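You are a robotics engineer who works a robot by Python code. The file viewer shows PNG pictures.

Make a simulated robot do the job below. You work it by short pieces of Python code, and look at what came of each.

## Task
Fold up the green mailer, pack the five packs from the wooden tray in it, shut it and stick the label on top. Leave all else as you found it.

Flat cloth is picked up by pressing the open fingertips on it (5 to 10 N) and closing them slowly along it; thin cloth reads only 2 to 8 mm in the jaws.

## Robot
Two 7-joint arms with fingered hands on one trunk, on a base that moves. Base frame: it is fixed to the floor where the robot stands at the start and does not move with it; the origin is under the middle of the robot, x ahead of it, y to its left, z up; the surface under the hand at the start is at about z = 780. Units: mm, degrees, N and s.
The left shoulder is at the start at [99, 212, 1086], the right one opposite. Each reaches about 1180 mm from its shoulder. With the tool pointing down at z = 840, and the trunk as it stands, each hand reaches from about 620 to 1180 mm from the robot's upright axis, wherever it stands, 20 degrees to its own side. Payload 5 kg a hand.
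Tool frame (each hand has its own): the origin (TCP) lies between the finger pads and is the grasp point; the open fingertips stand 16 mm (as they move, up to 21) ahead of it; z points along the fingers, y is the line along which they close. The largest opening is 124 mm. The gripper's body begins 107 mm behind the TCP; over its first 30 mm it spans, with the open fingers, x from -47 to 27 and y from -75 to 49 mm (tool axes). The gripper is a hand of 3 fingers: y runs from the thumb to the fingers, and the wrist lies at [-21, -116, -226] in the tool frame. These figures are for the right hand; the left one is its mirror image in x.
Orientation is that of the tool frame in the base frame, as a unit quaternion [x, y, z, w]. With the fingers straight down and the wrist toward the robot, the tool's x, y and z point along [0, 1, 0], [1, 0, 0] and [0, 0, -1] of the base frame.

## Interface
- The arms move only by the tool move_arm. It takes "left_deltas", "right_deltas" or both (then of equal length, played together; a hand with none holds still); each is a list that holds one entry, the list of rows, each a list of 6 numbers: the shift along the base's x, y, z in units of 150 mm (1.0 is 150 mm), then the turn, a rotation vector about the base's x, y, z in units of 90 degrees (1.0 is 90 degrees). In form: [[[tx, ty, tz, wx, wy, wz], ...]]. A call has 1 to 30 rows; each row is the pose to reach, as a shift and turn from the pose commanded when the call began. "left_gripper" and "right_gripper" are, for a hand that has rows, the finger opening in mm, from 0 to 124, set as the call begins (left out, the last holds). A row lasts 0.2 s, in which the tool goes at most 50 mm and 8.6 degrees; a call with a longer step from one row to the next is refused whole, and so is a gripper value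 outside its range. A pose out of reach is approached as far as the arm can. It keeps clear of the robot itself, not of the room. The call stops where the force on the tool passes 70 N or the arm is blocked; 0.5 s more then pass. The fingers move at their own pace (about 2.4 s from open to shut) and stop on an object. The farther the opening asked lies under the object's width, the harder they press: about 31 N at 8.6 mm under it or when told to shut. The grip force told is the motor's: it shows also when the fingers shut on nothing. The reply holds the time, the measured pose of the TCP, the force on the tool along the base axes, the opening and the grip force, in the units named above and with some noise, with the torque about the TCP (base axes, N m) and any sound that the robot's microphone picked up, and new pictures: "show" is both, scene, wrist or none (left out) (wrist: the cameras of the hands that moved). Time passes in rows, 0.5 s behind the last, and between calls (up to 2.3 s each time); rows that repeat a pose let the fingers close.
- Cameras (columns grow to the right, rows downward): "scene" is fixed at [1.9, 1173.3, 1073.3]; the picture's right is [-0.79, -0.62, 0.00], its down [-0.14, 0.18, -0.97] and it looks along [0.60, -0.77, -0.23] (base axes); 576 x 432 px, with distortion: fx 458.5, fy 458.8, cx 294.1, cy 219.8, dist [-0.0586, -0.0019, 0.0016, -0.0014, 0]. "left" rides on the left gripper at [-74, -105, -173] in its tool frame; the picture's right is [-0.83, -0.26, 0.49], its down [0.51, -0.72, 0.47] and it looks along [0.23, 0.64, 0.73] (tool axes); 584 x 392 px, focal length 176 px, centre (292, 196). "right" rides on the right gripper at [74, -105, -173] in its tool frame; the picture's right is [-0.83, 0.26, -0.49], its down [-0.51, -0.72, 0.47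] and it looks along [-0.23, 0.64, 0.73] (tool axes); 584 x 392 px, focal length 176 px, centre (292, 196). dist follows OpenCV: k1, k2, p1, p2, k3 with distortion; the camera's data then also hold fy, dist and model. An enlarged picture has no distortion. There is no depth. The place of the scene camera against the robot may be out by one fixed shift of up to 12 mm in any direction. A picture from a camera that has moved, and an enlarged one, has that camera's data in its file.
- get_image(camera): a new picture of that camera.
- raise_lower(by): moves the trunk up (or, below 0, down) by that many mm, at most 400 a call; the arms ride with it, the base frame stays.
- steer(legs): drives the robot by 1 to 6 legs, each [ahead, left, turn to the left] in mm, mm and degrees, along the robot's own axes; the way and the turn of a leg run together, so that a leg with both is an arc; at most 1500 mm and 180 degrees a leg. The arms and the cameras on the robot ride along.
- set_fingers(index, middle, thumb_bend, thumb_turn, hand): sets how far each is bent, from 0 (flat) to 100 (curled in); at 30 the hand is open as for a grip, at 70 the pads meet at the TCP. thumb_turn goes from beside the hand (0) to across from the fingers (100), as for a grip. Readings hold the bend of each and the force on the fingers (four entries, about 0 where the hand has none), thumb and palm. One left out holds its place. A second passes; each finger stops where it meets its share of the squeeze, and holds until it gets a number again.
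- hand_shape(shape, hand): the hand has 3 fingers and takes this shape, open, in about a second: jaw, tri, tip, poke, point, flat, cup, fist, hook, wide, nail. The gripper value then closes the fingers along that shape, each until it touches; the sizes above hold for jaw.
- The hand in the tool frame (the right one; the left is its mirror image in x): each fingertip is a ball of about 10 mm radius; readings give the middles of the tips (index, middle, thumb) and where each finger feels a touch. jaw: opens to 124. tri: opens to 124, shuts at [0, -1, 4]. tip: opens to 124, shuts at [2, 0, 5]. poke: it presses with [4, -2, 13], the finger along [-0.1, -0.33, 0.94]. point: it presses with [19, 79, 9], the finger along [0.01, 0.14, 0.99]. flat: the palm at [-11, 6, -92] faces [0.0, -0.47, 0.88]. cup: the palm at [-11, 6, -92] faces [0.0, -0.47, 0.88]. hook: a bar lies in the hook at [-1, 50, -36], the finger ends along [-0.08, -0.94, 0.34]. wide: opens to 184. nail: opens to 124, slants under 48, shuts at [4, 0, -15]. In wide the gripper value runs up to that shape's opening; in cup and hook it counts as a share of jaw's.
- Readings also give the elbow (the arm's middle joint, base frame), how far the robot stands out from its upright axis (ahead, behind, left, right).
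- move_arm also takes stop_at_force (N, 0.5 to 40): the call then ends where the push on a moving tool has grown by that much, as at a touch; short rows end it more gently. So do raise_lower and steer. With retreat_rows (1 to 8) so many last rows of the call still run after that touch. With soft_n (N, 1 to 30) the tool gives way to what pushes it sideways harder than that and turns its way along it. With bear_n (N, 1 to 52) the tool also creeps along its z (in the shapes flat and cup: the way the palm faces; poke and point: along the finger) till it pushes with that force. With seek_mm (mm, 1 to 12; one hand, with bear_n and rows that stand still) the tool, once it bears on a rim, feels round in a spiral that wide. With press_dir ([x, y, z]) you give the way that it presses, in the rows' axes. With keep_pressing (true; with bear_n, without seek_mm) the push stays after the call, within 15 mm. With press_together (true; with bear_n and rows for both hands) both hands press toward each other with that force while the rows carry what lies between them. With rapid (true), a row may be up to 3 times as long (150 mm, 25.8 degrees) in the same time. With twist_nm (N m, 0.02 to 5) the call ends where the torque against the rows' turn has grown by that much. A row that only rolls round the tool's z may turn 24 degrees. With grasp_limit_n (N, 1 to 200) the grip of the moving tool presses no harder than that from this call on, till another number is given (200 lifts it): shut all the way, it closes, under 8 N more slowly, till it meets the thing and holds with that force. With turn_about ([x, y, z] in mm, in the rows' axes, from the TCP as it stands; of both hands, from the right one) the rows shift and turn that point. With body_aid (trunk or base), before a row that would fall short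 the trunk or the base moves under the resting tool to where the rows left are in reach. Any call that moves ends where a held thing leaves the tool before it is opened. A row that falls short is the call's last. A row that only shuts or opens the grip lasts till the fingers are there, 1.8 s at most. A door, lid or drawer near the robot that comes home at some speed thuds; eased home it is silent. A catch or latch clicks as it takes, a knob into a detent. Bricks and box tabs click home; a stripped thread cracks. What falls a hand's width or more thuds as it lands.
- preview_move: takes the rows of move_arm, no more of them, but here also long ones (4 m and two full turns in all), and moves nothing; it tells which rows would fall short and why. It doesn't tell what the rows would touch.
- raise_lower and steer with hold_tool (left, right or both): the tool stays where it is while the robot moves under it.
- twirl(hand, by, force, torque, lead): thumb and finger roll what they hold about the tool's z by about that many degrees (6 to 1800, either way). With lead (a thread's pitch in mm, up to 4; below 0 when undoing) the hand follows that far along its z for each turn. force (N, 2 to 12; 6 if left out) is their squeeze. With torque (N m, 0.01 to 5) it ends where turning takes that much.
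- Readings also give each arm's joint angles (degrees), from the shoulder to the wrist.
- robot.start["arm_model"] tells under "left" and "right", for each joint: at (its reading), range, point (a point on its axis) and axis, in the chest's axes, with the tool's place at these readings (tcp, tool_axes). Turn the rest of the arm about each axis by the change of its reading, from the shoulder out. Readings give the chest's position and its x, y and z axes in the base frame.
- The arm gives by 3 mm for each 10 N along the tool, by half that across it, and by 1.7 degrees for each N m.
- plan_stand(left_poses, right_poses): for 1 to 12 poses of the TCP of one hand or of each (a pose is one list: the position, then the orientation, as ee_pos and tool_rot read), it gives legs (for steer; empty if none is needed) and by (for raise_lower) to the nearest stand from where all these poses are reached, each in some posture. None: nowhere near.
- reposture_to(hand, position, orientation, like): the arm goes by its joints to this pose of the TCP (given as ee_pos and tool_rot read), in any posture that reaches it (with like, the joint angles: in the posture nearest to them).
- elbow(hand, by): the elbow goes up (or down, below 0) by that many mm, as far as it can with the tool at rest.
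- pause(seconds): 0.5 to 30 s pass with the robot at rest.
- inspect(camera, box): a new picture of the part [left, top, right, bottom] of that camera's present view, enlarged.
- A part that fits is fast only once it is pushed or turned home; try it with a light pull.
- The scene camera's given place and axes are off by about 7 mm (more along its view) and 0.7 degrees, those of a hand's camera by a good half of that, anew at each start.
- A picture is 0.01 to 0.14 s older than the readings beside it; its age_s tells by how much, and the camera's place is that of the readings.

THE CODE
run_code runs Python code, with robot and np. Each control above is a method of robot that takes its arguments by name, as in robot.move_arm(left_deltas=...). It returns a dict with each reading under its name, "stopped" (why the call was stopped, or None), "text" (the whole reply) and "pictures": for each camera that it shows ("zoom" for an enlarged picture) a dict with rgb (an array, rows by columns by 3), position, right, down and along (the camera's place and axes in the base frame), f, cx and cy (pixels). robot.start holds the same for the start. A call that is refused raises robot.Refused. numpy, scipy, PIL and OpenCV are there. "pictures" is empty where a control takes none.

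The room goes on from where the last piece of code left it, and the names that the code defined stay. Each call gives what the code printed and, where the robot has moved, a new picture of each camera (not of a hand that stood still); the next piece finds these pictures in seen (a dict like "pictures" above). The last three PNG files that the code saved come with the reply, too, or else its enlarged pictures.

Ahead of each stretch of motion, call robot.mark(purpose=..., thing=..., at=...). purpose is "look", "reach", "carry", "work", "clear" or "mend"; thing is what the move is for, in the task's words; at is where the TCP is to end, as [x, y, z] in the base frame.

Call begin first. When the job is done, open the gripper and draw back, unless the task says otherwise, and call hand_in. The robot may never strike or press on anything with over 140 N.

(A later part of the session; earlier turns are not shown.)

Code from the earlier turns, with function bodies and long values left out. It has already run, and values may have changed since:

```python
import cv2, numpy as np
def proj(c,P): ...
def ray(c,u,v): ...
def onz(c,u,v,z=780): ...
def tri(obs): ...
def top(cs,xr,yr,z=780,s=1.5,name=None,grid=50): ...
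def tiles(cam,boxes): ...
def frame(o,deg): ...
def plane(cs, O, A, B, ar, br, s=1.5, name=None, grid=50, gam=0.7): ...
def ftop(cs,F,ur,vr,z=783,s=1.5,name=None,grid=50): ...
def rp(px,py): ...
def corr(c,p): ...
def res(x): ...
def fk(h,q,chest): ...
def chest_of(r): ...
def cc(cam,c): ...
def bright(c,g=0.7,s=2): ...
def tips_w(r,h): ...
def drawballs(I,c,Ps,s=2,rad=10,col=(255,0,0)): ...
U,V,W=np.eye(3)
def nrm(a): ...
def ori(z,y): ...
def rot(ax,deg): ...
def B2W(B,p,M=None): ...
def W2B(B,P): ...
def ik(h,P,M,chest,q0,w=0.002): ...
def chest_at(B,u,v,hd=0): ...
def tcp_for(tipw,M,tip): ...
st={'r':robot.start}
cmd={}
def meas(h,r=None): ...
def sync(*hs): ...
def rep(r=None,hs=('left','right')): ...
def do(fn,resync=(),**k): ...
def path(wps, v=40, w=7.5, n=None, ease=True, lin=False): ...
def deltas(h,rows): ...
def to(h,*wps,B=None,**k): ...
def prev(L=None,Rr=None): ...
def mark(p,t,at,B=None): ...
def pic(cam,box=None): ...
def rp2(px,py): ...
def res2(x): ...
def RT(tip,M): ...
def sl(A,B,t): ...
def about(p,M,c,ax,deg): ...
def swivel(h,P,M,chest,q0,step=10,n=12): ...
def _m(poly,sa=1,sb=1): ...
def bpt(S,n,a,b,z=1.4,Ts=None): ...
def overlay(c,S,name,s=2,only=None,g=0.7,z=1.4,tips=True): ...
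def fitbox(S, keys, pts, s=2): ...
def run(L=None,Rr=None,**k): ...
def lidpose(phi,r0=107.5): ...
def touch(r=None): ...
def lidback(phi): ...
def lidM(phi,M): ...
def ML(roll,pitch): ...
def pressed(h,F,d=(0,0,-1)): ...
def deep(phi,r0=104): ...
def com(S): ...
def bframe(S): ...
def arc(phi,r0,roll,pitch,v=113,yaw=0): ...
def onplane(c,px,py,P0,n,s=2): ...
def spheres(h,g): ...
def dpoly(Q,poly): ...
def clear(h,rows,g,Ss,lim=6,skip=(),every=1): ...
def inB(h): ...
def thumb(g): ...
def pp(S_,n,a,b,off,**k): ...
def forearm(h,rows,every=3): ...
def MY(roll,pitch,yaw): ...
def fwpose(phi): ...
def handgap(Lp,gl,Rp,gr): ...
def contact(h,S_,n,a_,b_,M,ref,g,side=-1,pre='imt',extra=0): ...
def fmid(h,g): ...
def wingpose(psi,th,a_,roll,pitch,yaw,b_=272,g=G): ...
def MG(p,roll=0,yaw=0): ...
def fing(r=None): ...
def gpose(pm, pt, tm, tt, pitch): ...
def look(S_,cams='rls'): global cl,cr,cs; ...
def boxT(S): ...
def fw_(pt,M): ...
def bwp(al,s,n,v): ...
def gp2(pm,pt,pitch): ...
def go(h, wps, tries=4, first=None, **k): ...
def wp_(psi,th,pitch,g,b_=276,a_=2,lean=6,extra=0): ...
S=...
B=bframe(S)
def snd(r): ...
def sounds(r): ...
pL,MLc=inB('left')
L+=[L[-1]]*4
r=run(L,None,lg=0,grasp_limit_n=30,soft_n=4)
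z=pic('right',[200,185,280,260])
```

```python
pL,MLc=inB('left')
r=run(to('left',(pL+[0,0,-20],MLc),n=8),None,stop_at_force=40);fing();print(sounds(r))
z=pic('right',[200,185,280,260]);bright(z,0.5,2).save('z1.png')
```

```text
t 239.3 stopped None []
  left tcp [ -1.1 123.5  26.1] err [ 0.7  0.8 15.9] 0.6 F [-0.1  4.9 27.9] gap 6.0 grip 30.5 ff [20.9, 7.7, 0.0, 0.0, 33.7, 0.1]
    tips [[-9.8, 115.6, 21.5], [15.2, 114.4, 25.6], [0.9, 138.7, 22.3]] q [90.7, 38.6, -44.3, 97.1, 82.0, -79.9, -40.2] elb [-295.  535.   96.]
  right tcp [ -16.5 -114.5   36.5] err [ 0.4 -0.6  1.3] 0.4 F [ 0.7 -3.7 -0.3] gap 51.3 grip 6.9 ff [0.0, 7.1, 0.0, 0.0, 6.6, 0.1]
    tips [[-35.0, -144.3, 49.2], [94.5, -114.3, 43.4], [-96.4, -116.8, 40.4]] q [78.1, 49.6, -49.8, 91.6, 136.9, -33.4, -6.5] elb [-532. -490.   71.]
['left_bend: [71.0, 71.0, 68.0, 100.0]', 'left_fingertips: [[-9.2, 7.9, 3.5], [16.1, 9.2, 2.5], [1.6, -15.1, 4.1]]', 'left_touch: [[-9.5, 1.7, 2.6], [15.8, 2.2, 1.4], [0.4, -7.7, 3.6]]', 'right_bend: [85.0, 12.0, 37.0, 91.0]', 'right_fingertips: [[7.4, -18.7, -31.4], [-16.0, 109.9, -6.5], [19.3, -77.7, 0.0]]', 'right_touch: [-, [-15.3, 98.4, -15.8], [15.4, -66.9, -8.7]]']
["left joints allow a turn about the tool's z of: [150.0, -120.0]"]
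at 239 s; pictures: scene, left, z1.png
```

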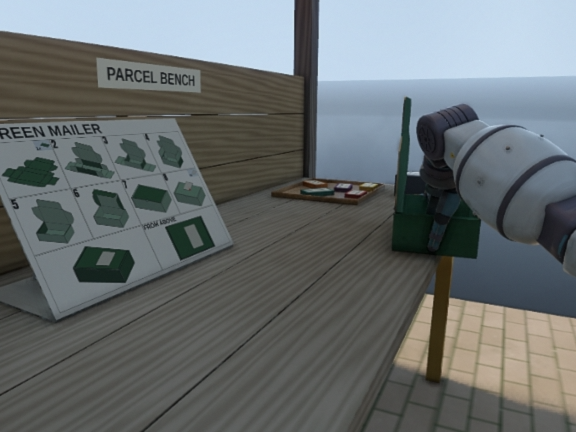

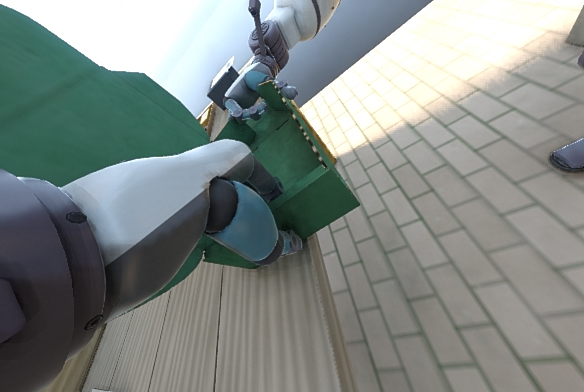

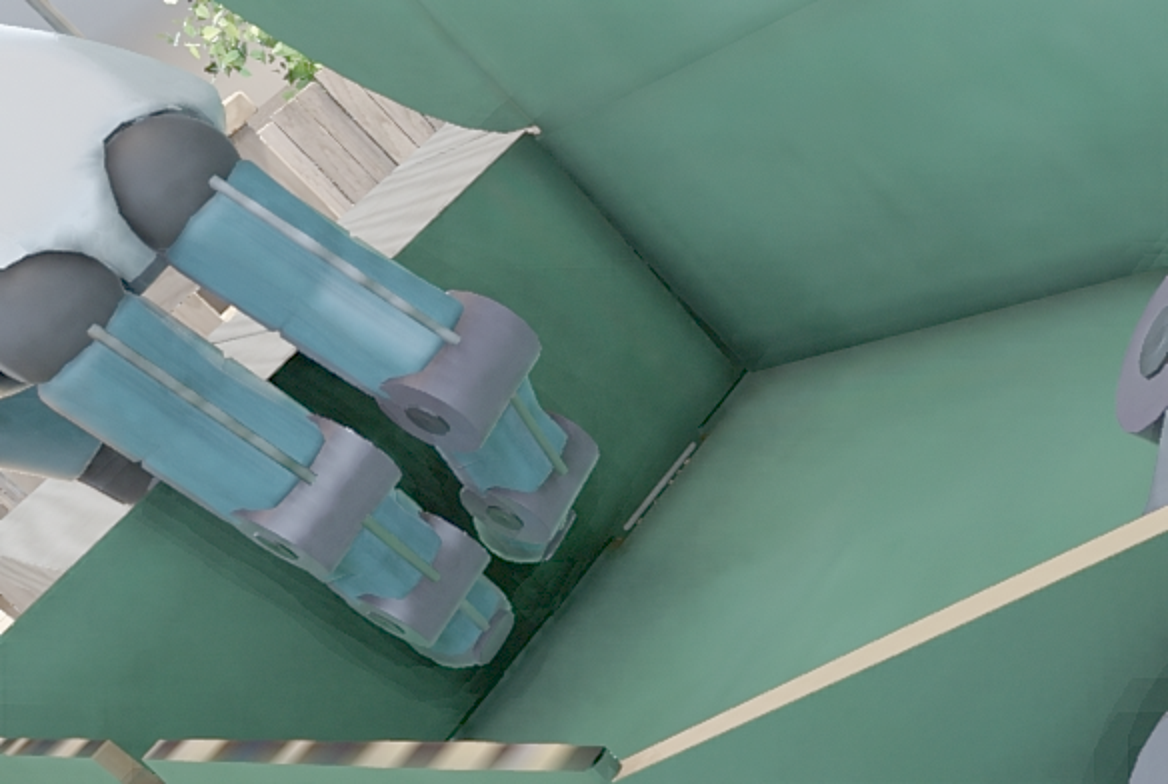

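```python
pL,MLc=inB('left')
p2,M2=about(pL,MLc,pL+MLc@[0,-3,3.5],U,14)
L=to('left',(p2+[0,0.5,-6],M2),n=8);prev(L)
r=run(L,None,stop_at_force=25);fing();print(sounds(r))
z=pic('right',[200,185,280,260]);bright(z,0.5,2).save('z1.png')
```

```text
every row is in reach
left fingertips at the last pose, as now bent (base frame): [[332.0, 286.0, 778.0], [356.0, 293.0, 781.0], [334.0, 310.0, 784.0]]
t 241.4 stopped None []
  left tcp [ -0.7 120.5  24.5] err [ 1.2 -2.  21.1] 1.1 F [ 1.3  5.  36.6] gap 7.1 grip 29.7 ff [26.5, 6.7, 0.0, 0.1, 37.2, 0.1]
    tips [[-9.1, 115.4, 20.1], [16.3, 114.0, 24.0], [0.4, 138.5, 24.9]] q [96.5, 35.4, -50.9, 96.1, 74.7, -88.5, -35.9] elb [-269.  504.  119.]
  right tcp [ -16.2 -113.5   35.3] err [0.8 0.3 0.1] 0.3 F [ 0.2 -2.9 -1.4] gap 50.9 grip 7.3 ff [0.0, 6.8, 0.1, 0.1, 7.1, 0.0]
    tips [[-34.7, -143.2, 48.1], [94.5, -114.2, 40.5], [-96.1, -115.5, 39.3]] q [78.1, 49.6, -49.9, 91.8, 136.8, -33.2, -6.4] elb [-529. -493.   73.]
['left_bend: [72.0, 72.0, 67.0, 100.0]', 'left_fingertips: [[-8.8, 5.9, 2.0], [17.0, 6.5, 1.1], [0.7, -17.6, 4.0]]', 'left_touch: [[-8.5, -0.5, 3.0], [15.5, 0.6, 5.0], [1.0, -9.9, 1.9]]', 'right_bend: [85.0, 12.0, 37.0, 91.0]', 'right_fingertips: [[7.4, -18.7, -31.4], [-17.6, 109.2, -6.4], [19.3, -77.7, 0.0]]', 'right_touch: [-, [-15.1, 99.0, -16.2], [16.3, -67.0, -8.6]]']
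["left joints allow a turn about the tool's z of: [150.0, -110.0]"]
at 241 s; pictures: scene, left, z1.png
```

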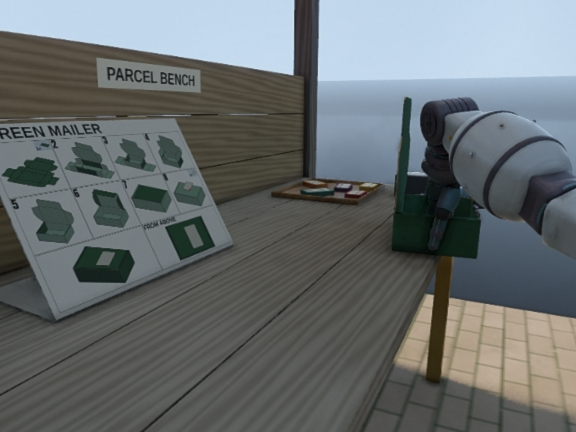

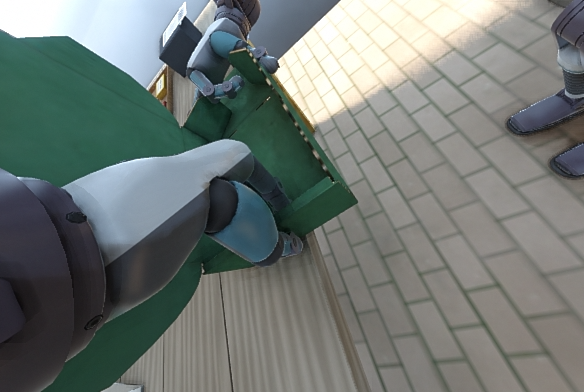

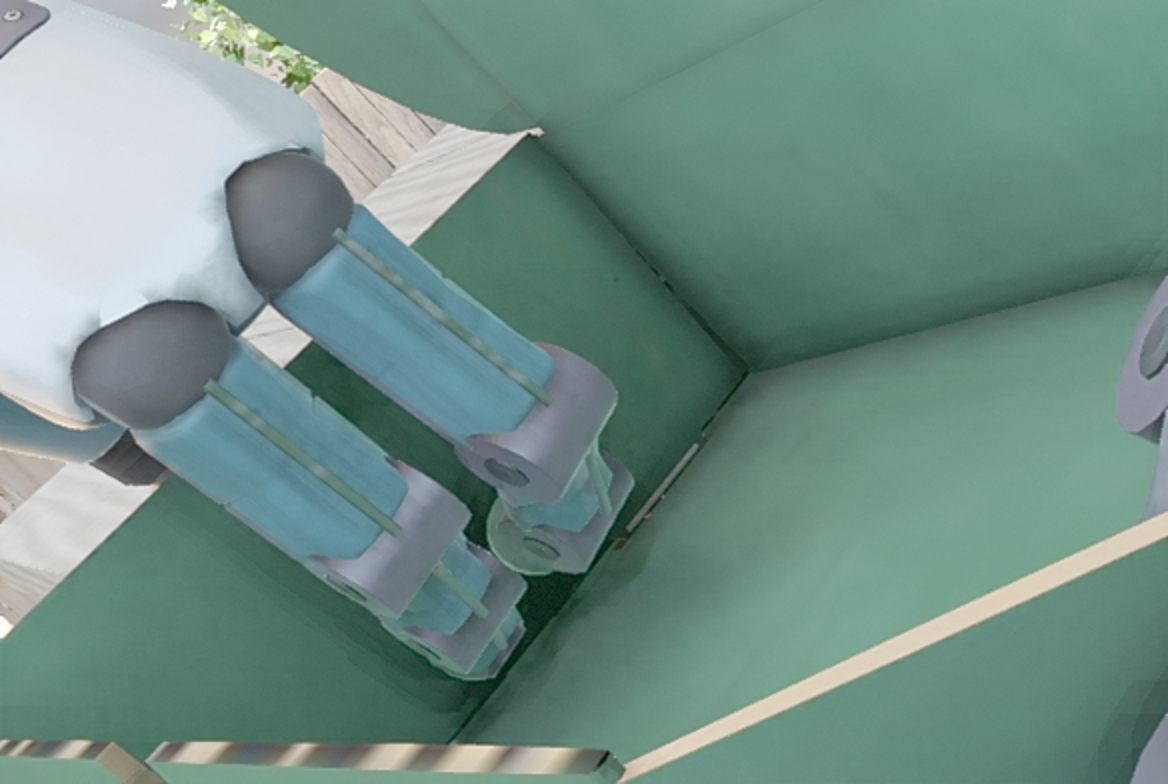

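```python
z=pic('right',[222,205,282,245]);print(W2B(B,z['position']).round(),z['f'])
I=bright(z,0.5,2);I.save('z1.png')
z2=pic('left',[305,165,365,205]);print(W2B(B,z2['position']).round());bright(z2,0.55,2).save('z2.png')
z3=pic('scene',[380,195,490,265]);bright(z3,0.5,2).save('z3.png')
```

```text
[-125. -263.  139.] 1712.5
[-96. 185. 206.]
at 241 s; pictures: z1.png, z2.png, z3.png
```

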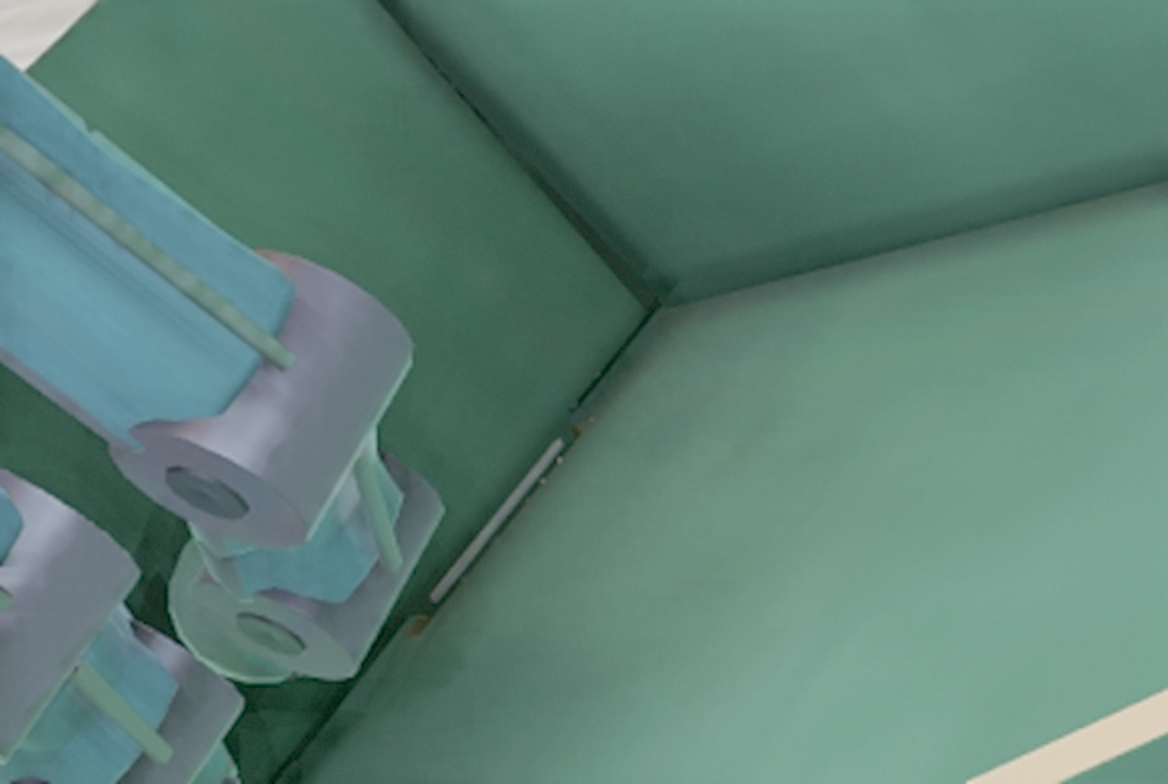

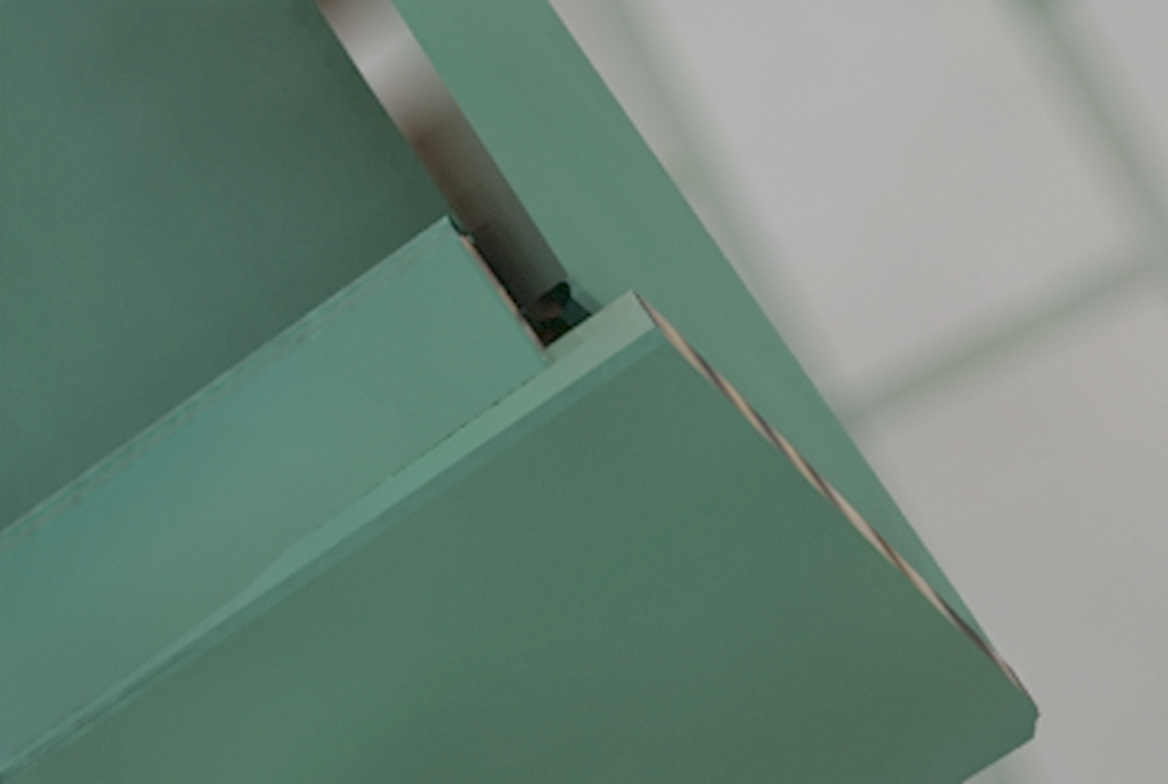

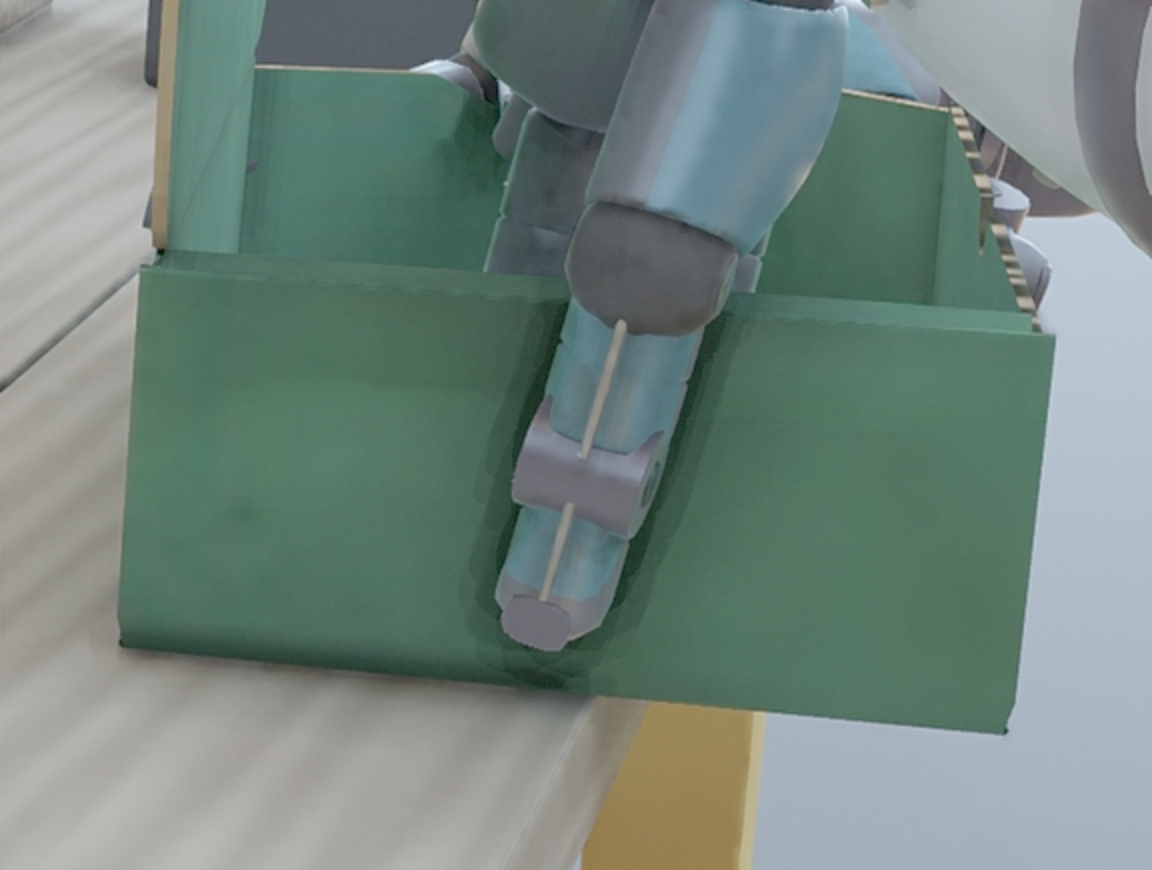

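```python
pL,MLc=inB('left')
p2,M2=about(pL,MLc,pL+MLc@[0,-5,3],U,11)
L=to('left',(p2+[0,2,-8],M2),n=8);prev(L)
r=run(L,None,stop_at_force=18);fing();print(sounds(r))
z=pic('right',[222,205,282,245]);bright(z,0.5,2).save('z1.png')
z3=pic('scene',[380,195,490,265]);bright(z3,0.5,2).save('z3.png')
```

```text
every row is in reach
left fingertips at the last pose, as now bent (base frame): [[331.0, 290.0, 769.0], [355.0, 296.0, 773.0], [332.0, 313.0, 779.0]]
t 243.4 stopped None []
  left tcp [ -0.8 120.   20.6] err [ 1.1 -4.3 26.3] 5.1 F [ 0.   8.4 50.1] gap 12.3 grip 29.8 ff [43.2, 9.4, 0.1, 0.0, 60.3, 0.0]
    tips [[-9.5, 115.7, 16.4], [16.2, 113.5, 19.4], [1.0, 137.8, 25.0]] q [98.9, 33.4, -54.2, 94.7, 71.7, -92.9, -34.9] elb [-256.  488.  126.]
  right tcp [ -16.4 -114.5   35.8] err [ 0.5 -0.6  0.6] 0.3 F [ 1.  -3.2 -2.3] gap 50.9 grip 7.3 ff [0.0, 7.5, 0.0, 0.1, 5.9, 0.1]
    tips [[-35.0, -144.2, 48.6], [95.0, -113.8, 42.0], [-94.5, -117.4, 39.0]] q [78.1, 49.6, -49.9, 91.7, 136.9, -33.3, -6.3] elb [-529. -493.   73.]
['left_bend: [72.0, 71.0, 65.0, 100.0]', 'left_fingertips: [[-9.0, 5.5, 1.3], [17.0, 6.5, 1.1], [1.5, -18.2, 2.3]]', 'left_touch: [[-9.1, 1.7, 3.0], [16.7, 1.7, 9.2], [-0.5, -26.1, -42.9]]', 'right_bend: [85.0, 12.0, 37.0, 91.0]', 'right_fingertips: [[7.4, -18.7, -31.4], [-16.4, 110.2, -5.5], [17.9, -76.1, -0.7]]', 'right_touch: [-, [-14.1, 98.6, -16.2], [14.9, -65.3, -8.8]]']
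["left joints allow a turn about the tool's z of: [150.0, -100.0]"]
at 243 s; pictures: scene, left, z1.png, z3.png
```

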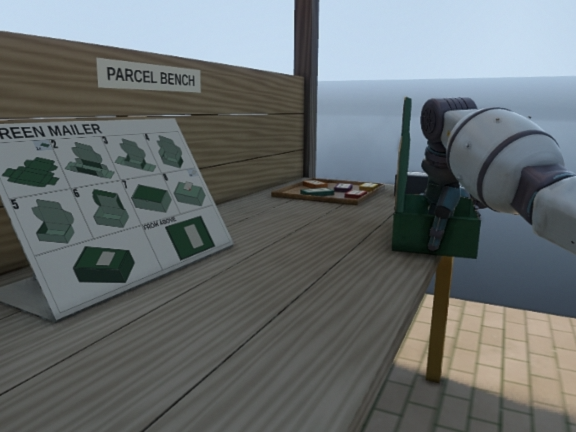

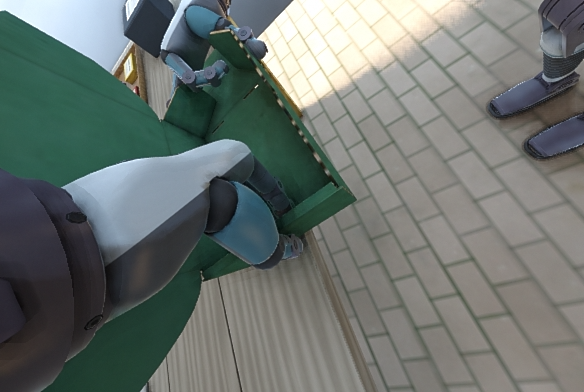

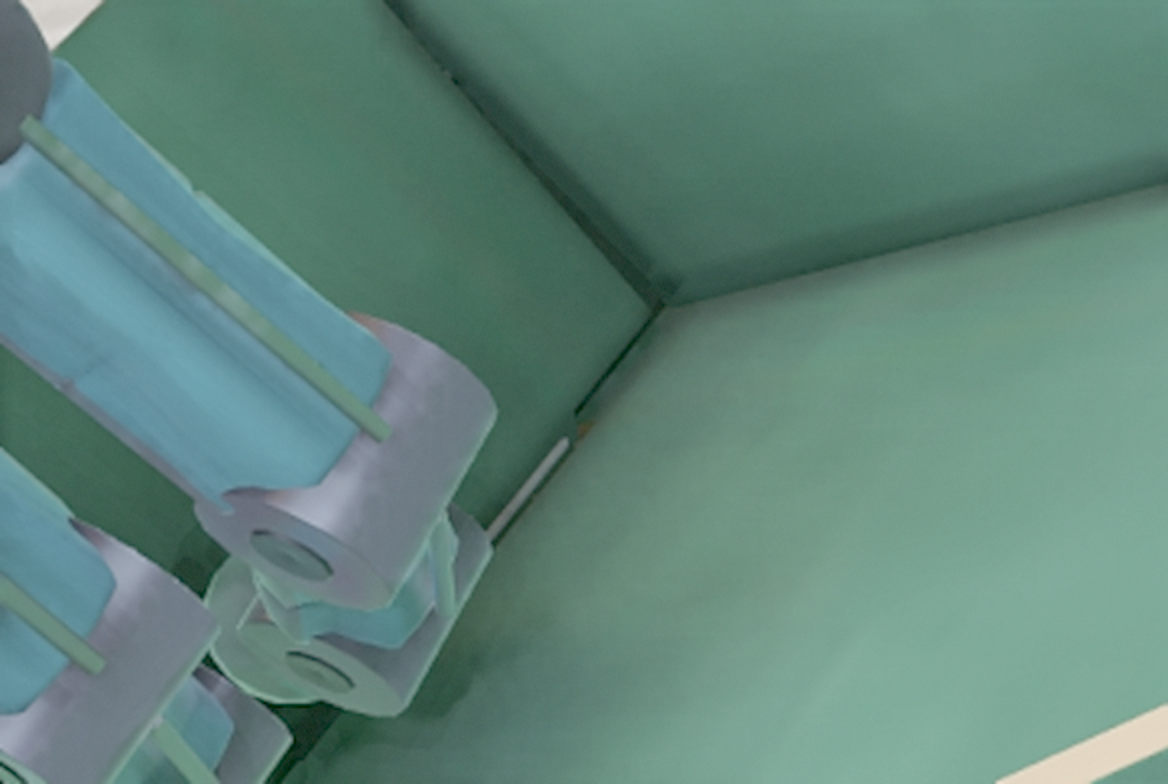

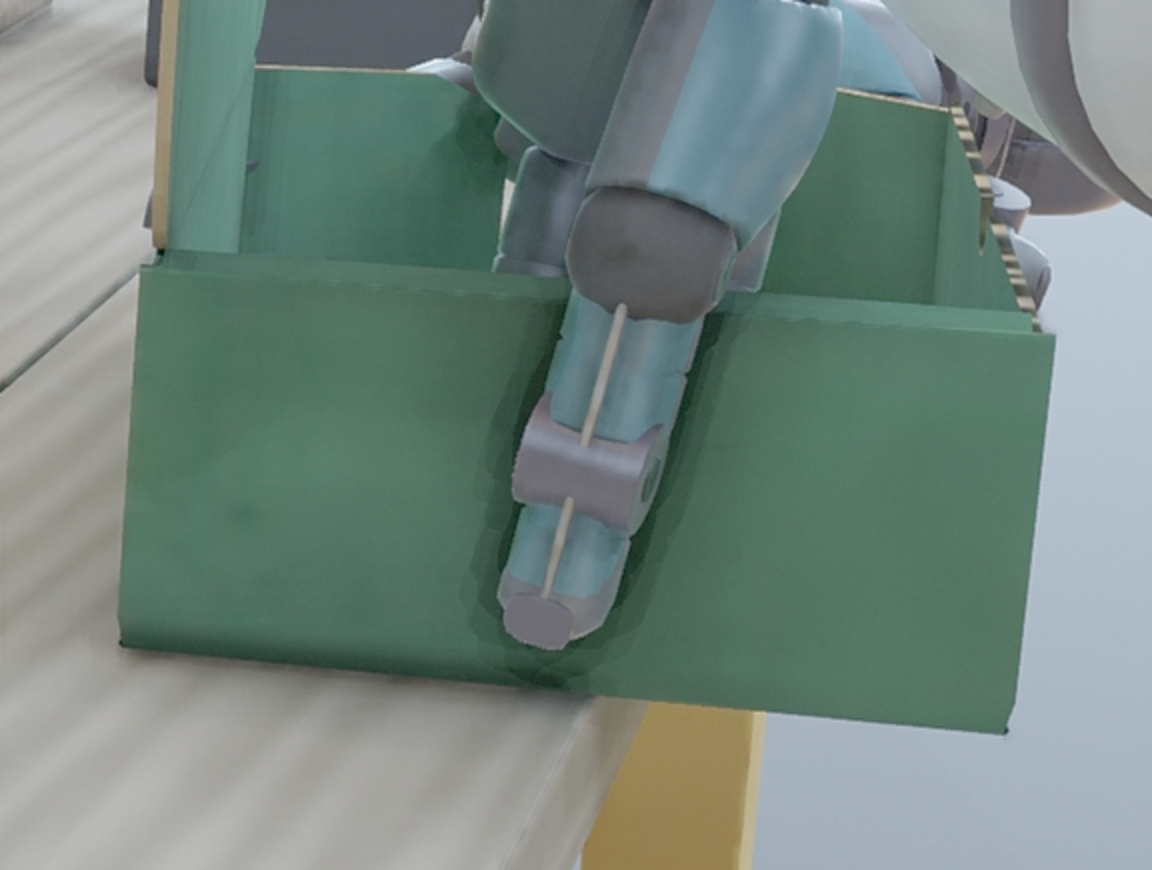

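```python
print([k for k in st['r'] if not k.startswith(('left_','right_'))])
z=pic('right',[495,150,555,200]);bright(z,0.6,2).save('z1.png')
z=pic('left',[230,60,290,110]);bright(z,0.6,2).save('z2.png')
```

```text
['stopped', 'text', 'time_s', "left joints allow a turn about the tool's z of", 'trunk travel left (down, up)', 'robot x, y, heading', 'stands out', 'chest position', 'chest axes', 'stops so far', 'pictures']
at 243 s; pictures: z1.png, z2.png
```

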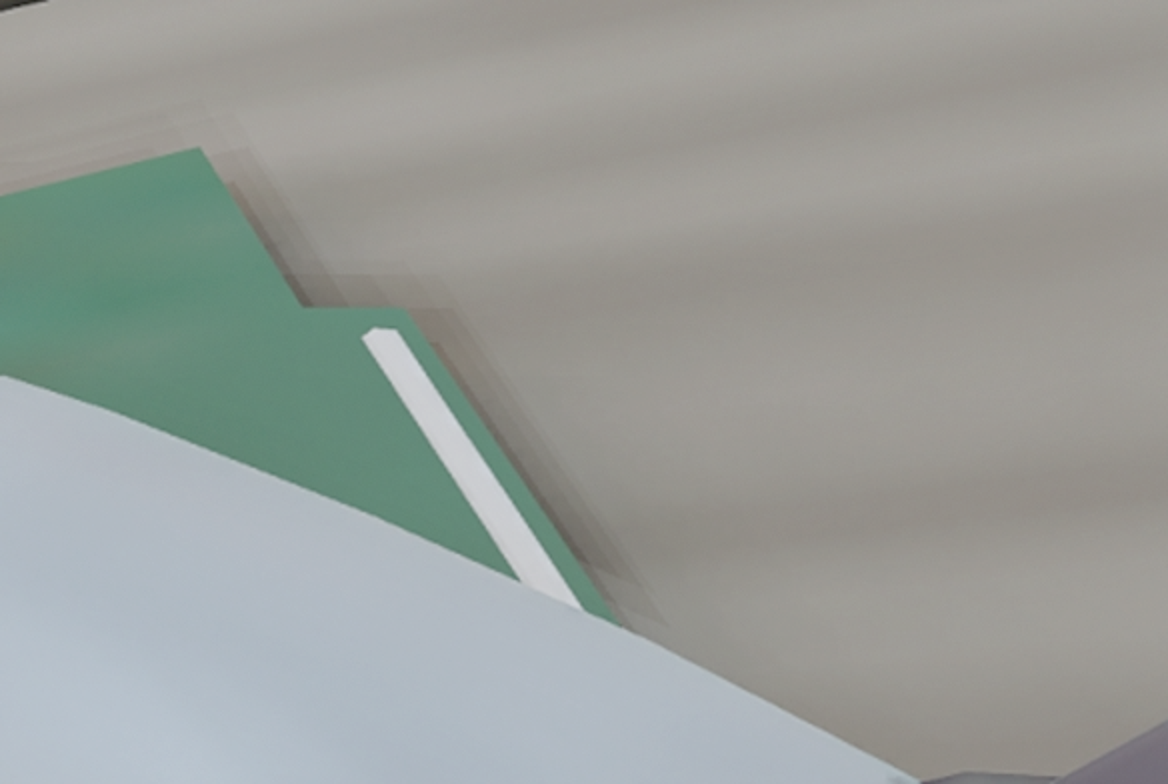

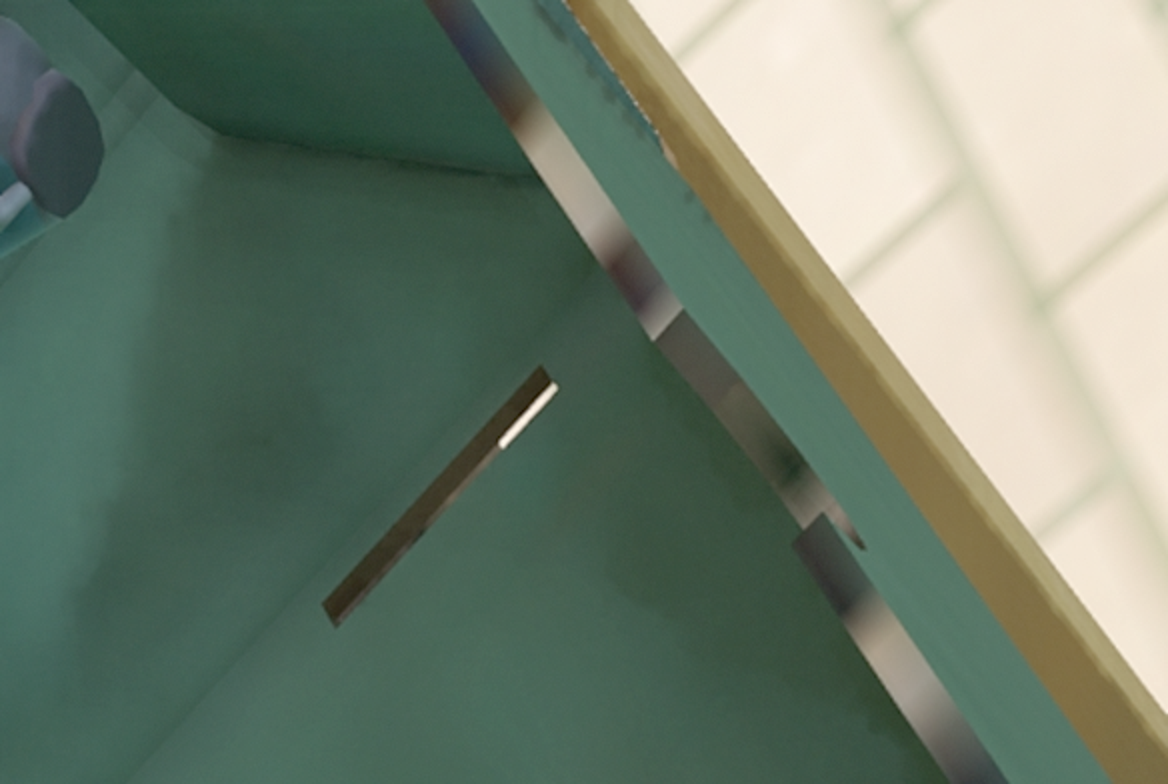

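```python
def MP(p,lean,yaw=0): return rot(W,yaw+1e-9)@rot(V,-lean)@ML(180,p)
sync('left')
for lean,yaw in ((6,0),(20,0),(35,0),(20,-20),(10,-30)):
    wps=[]
    for p,f in ((110,0.1),(130,.4),(148,.7),(163,1)):
        M=MP(p,6+(lean-6)*f,yaw*f);wps.append((tcp_for((5,113,50),M,fmid('left',26)),M))
    L=to('left',*wps,v=10,w=6)
    print('== lean',lean,'yaw',yaw);forearm('left',L,40);prev(L)
```

```text
== lean 6 yaw 0
  forearm 0 163 0.0 [99, 33, -54, 95, 72, -93, -35] [-410, 451, 135]
  forearm 14 192 0.0 [126, 15, -97, 77, 73, -115, -22] [-319, 304, 301]
every row is in reach
left fingertips at the last pose, as now bent (base frame): [[331.0, 289.0, 820.0], [354.0, 298.0, 821.0], [336.0, 298.0, 844.0]]
== lean 20 yaw 0
  forearm 0 163 0.0 [99, 33, -54, 95, 72, -93, -35] [-410, 452, 135]
  forearm 14 192 0.0 [124, 18, -95, 85, 62, -115, -13] [-324, 324, 289]
every row is in reach
left fingertips at the last pose, as now bent (base frame): [[327.0, 287.0, 816.0], [350.0, 296.0, 823.0], [327.0, 294.0, 841.0]]
== lean 35 yaw 0
  forearm 0 164 0.0 [99, 33, -54, 95, 72, -93, -35] [-410, 452, 135]
  forearm 15 179 0.0 [124, 19, -97, 93, 51, -115, -2] [-326, 335, 285]
every row is in reach
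left fingertips at the last pose, as now bent (base frame): [[325.0, 286.0, 811.0], [345.0, 294.0, 824.0], [318.0, 291.0, 836.0]]
== lean 20 yaw -20
  forearm 0 163 0.0 [99, 33, -54, 95, 72, -93, -35] [-410, 452, 135]
  forearm 14 187 0.0 [116, 23, -85, 98, 46, -115, -30] [-342, 366, 229]
every row is in reach
left fingertips at the last pose, as now bent (base frame): [[327.0, 294.0, 816.0], [351.0, 294.0, 823.0], [329.0, 301.0, 841.0]]
== lean 10 yaw -30
  forearm 0 163 0.0 [99, 33, -54, 95, 72, -93, -35] [-410, 451, 135]
  forearm 14 194 0.0 [118, 23, -86, 97, 51, -113, -42] [-341, 369, 242]
every row is in reach
left fingertips at the last pose, as now bent (base frame): [[330.0, 296.0, 819.0], [354.0, 293.0, 822.0], [337.0, 302.0, 844.0]]
at 243 s; pictures: scene
```

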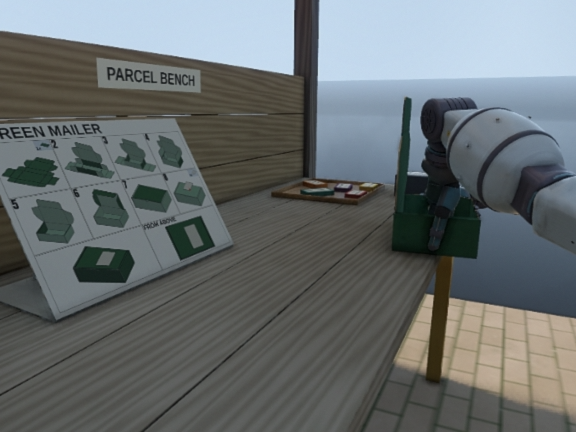

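```python
cmd['left']=B2W(B,p2+[0,2,-8],M2)
M1=MP(103,6);p1=tcp_for((0,126.5,24),M1,(0,-5,3))
mark('mend','left inner wall of the green mailer',p1)
r=run(to('left',(p1,M1),n=4),None,grasp_limit_n=12);fing();print(sounds(r))
z=pic('right',[222,205,282,245]);bright(z,0.5,2).save('z1.png')
```

```text
t 244.7 stopped None []
  left tcp [  1.5 123.   26.3] err [1.6 2.  0.5] 0.5 F [-0.4  5.4 -0.1] gap 6.8 grip 12.6 ff [7.1, 1.5, 0.0, 0.1, 13.0, 0.1]
    tips [[-6.0, 113.5, 20.0], [17.6, 113.0, 22.7], [2.6, 138.8, 26.0]] q [96.3, 35.3, -49.9, 95.8, 75.2, -89.1, -34.9] elb [-267.  503.  121.]
  right tcp [ -13.  -115.2   35.7] err [ 3.9 -1.3  0.5] 0.3 F [-0.5 -4.3  1.1] gap 51.1 grip 7.0 ff [0.0, 6.6, 0.0, 0.0, 6.9, 0.1]
    tips [[-31.6, -144.9, 48.5], [97.8, -114.7, 41.4], [-92.0, -117.0, 39.1]] q [78.2, 49.7, -49.8, 91.8, 136.8, -33.3, -6.3] elb [-531. -492.   74.]
['left_bend: [71.0, 70.0, 68.0, 100.0]', 'left_fingertips: [[-8.0, 10.5, 3.2], [15.7, 10.8, 2.9], [1.0, -15.3, 4.0]]', 'left_touch: [[-8.4, 3.0, 4.5], [15.1, 2.5, 5.4], [1.3, -7.8, 1.2]]', 'right_bend: [85.0, 12.0, 37.0, 91.0]', 'right_fingertips: [[7.4, -18.7, -31.4], [-16.8, 109.6, -5.5], [18.6, -76.8, 0.3]]', 'right_touch: [-, [-14.1, 98.9, -16.0], [16.0, -66.4, -9.6]]']
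["left joints allow a turn about the tool's z of: [150.0, -110.0]"]
at 245 s; pictures: scene, right, left, z1.png
```

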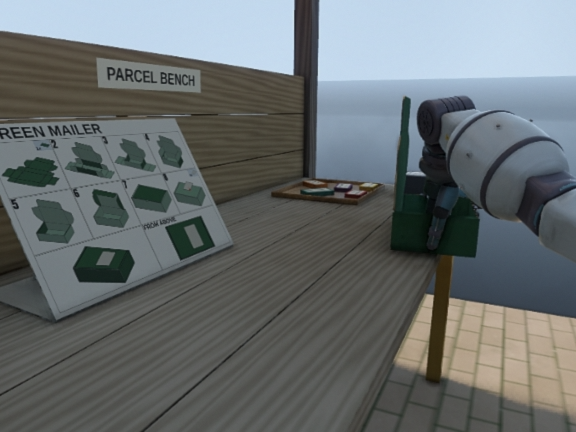

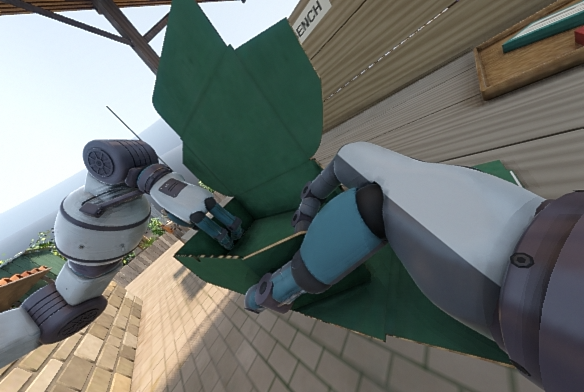

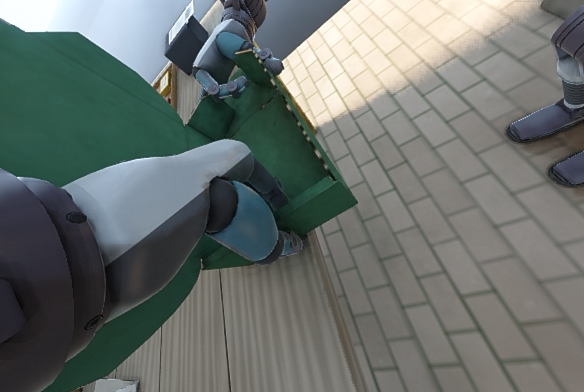

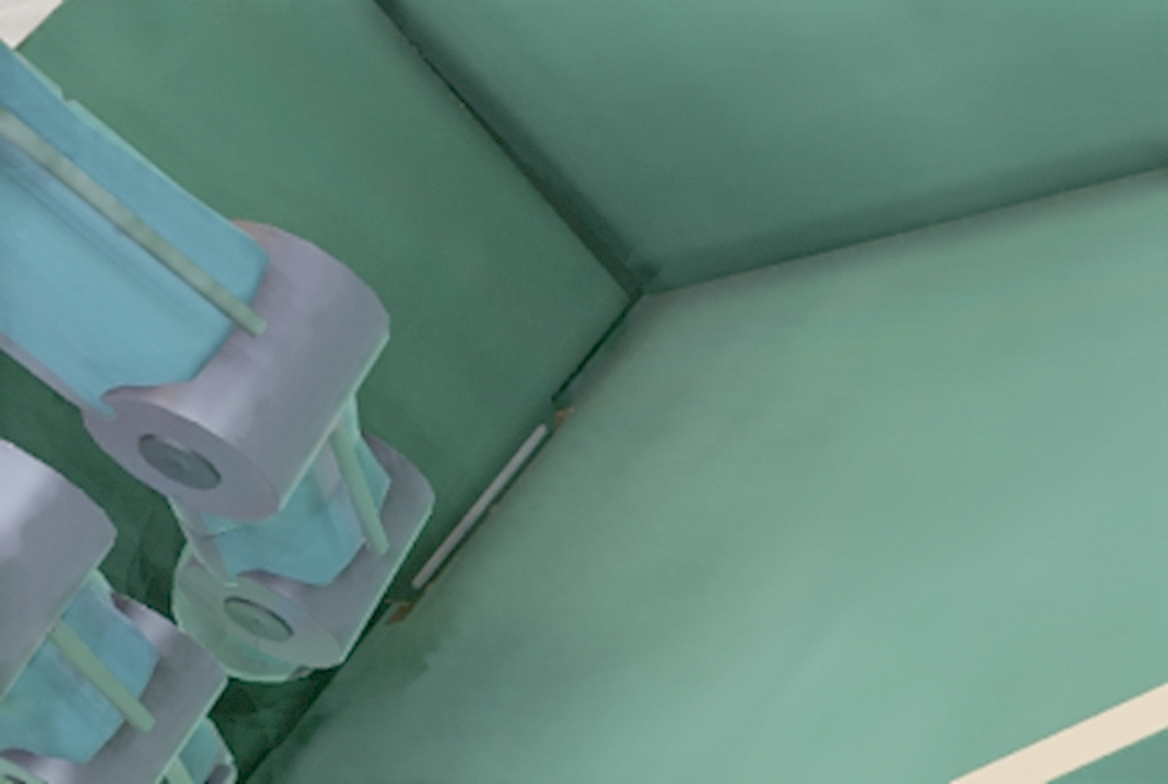

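```python
def thumbprof(g):
    yt=-(g/2+10);a=np.radians(np.linspace(110,0,12))
    pts=[(yt+8.5*np.cos(x),3.7+8.5*np.sin(x)) for x in a]
    y43=-26.1+(yt+18.2)*0.45
    pts+=[(yt+8.5+(y43-yt-8.5)*f,0-43*f) for f in np.linspace(0.05,1.5,20)]
    return np.array(pts)
from scipy.optimize import brentq
def roll_pose(p,h,g,C,sg=1):
    # 2D: returns finger v so that the thumb touches C ; sg=+1 left wall
    yh=np.array([-np.sin(np.radians(p)),np.cos(np.radians(p))]);zh=np.array([-np.cos(np.radians(p)),-np.sin(np.radians(p))])
    P=thumbprof(g)-[g/2+10,5];Pw=P[:,:1]*yh+P[:,1:]*zh+[0,h]
    # inner surface crossing at height of C
    o=[Pw[i,0]+(Pw[i+1,0]-Pw[i,0])*(C[1]-Pw[i,1])/(Pw[i+1,1]-Pw[i,1]) for i in range(len(Pw)-1) if (Pw[i,1]-C[1])*(Pw[i+1,1]-C[1])<=0]
    return [round(C[0]-x,1) for x in o],Pw[Pw[:,1].argmin()].round(1)
for p,h in ((103,22),(112,26),(122,30),(132,34),(142,38),(150,40),(156,42),(162,43),(166,43)):
    print(p,h,roll_pose(p,h,30,(132.5,81)))
```

```text
103 22 ([np.float64(90.5)], array([48.9, 26. ]))
112 26 ([np.float64(99.3)], array([46.2, 37.4]))
122 30 ([np.float64(106.9)], array([42. , 49.1]))
132 34 ([np.float64(112.4)], array([36.6, 59.9]))
142 38 ([np.float64(116.1)], array([30.1, 69.7]))
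150 40 ([np.float64(100.7), np.float64(118.5)], array([23.9, 75.5]))
156 42 ([np.float64(108.9), np.float64(117.8)], array([18.6, 79.7]))
162 43 ([], array([14.5, 82.5]))
166 43 ([], array([10.2, 83.3]))
at 245 s; pictures: none, as the robot has not moved
```

```python
def rollwp(p,vf,h,lean,u=8,g=30):
    M0=ML(180,p);t=np.array([u,vf,h])+M0@(np.array([0,-(g/2+10),3.7])-[0,g/2+10,5]);M=MP(p,lean)
    return (tcp_for(t,M,(0,-(g/2+10),3.7)),M)
tab=[(105,94,23.5,6,2),(112,99.3,26,6,3),(122,106.5,29.5,6,4),(132,110.5,31.5,7,5),(142,111,32.5,10,6),(150,111,35,13,7),(156,111,38.5,16,8),(163,111,41,18,8)]
wps=[rollwp(p,vf,h,ln,u) for p,vf,h,ln,u in tab]
for w in wps: print((w[0]+w[1]@[0,-25,3.7]).round(1),(w[0]+w[1]@[-9,25,5]).round(1),(w[0]+w[1]@[16,25,5]).round(1))
S=dict(S,oL=90,sL=70,iL=110)
clear('left',[B2W(B,*w) for w in wps],30,S,lim=8,skip=('oL','sL','iL','feL','beL'))
print([handgap(B2W(B,*w),30,cmd['right'],124) for w in wps[-2:]])
prev(to('left',*wps,v=8,w=4.2))
```

```text
[  2.  142.   37.7] [-5.5 94.  22.6] [19.4 94.  25.3]
[  3.  145.2  45.9] [-3.9 99.3 25.2] [21.  99.3 27.8]
[  4.  148.2  57.1] [ -2.1 106.5  28.7] [ 22.8 106.5  31.3]
[  5.  146.8  65.9] [  0.3 110.5  30.7] [ 25.1 110.5  33.7]
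[  6.  140.8  72.7] [  4.1 111.   31.5] [ 28.7 111.   35.9]
[  7.  134.9  79. ] [  8.1 111.   34.1] [ 32.5 111.   39.7]
[  8.  130.1  84.7] [ 12.1 111.   37.8] [ 36.1 111.   44.7]
[  8.  124.4  89.2] [ 14.3 111.   40.6] [ 38.1 111.   48.3]
0 [-101.  119.   35.] 
1 [-100.  123.   40.] 
2 [-99. 128.  47.] 
3 [-97. 128.  52.] 
4 [-95. 125.  56.] 
5 [-92. 123.  60.] 
6 [-89. 120.  64.] 
7 [-88. 117.  67.] 
[(88, 'mM', 'iT'), (83, 'mM', 'iT')]
every row is in reach
left fingertips at the last pose, as now bent (base frame): [[352.0, 291.0, 835.0], [374.0, 299.0, 842.0], [351.0, 299.0, 861.0]]
at 245 s; pictures: scene
```

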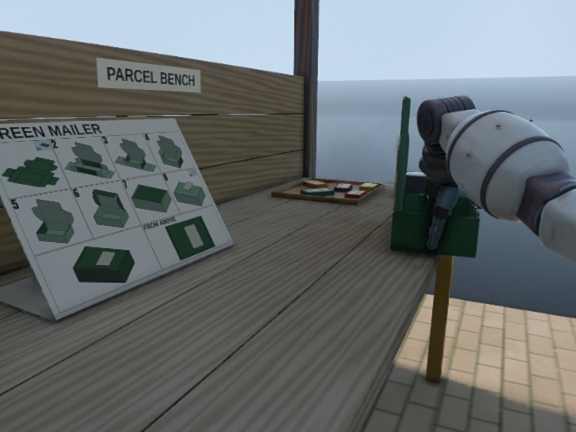

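```python
mark('work','left inner wall of the green mailer',wps[-1][0])
L=to('left',*wps[:5],v=8,w=4.2)
r=run(L,None,lg=30,grasp_limit_n=40);fing();print(sounds(r))
def zooms():
    z=pic('right',[190,175,290,255]);bright(z,0.5,2).save('z1.png')
    z3=pic('scene',[380,175,490,265]);bright(z3,0.5,1.5).save('z3.png')
    z2=pic('left',[240,150,400,300]);bright(z2,0.6,1.5).save('z2.png')
zooms()
```

```text
t 247.6 stopped None []
  left tcp [  9.4 123.1  56.3] err [0.4 0.6 0.8] 0.4 F [-1.2  2.3  0.3] gap 32.6 grip 9.4 ff [0.1, 3.6, 0.0, 0.0, 5.5, 0.0]
    tips [[4.0, 112.4, 32.7], [29.5, 111.1, 36.2], [5.5, 144.9, 77.2]] q [116.9, 25.3, -78.6, 87.6, 66.1, -107.0, -23.6] elb [-201.  413.  240.]
  right tcp [ -12.8 -115.1   35.3] err [ 4.2 -1.2  0.1] 0.3 F [ 0.5 -3.1  2.1] gap 50.9 grip 6.8 ff [0.0, 7.1, 0.0, 0.0, 5.6, 0.1]
    tips [[-31.4, -144.8, 48.1], [98.1, -114.6, 41.0], [-91.2, -116.7, 40.5]] q [78.1, 49.6, -49.8, 91.7, 136.9, -33.3, -6.5] elb [-531. -492.   74.]
['left_bend: [61.0, 60.0, 59.0, 100.0]', 'left_fingertips: [[-9.3, 24.2, 5.4], [16.4, 25.6, 5.0], [-0.5, -30.2, 4.0]]', 'left_touch: [-, [17.6, 21.8, 14.9], [-0.4, -28.1, -15.3]]', 'right_bend: [85.0, 12.0, 37.0, 91.0]', 'right_fingertips: [[7.4, -18.7, -31.4], [-16.8, 109.6, -5.5], [20.2, -76.0, -0.1]]', 'right_touch: [-, [-13.8, 99.6, -16.3], [17.4, -66.3, -8.8]]']
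["left joints allow a turn about the tool's z of: [90.0, -140.0]"]
at 248 s; pictures: scene, left, z1.png, z3.png, z2.png
```

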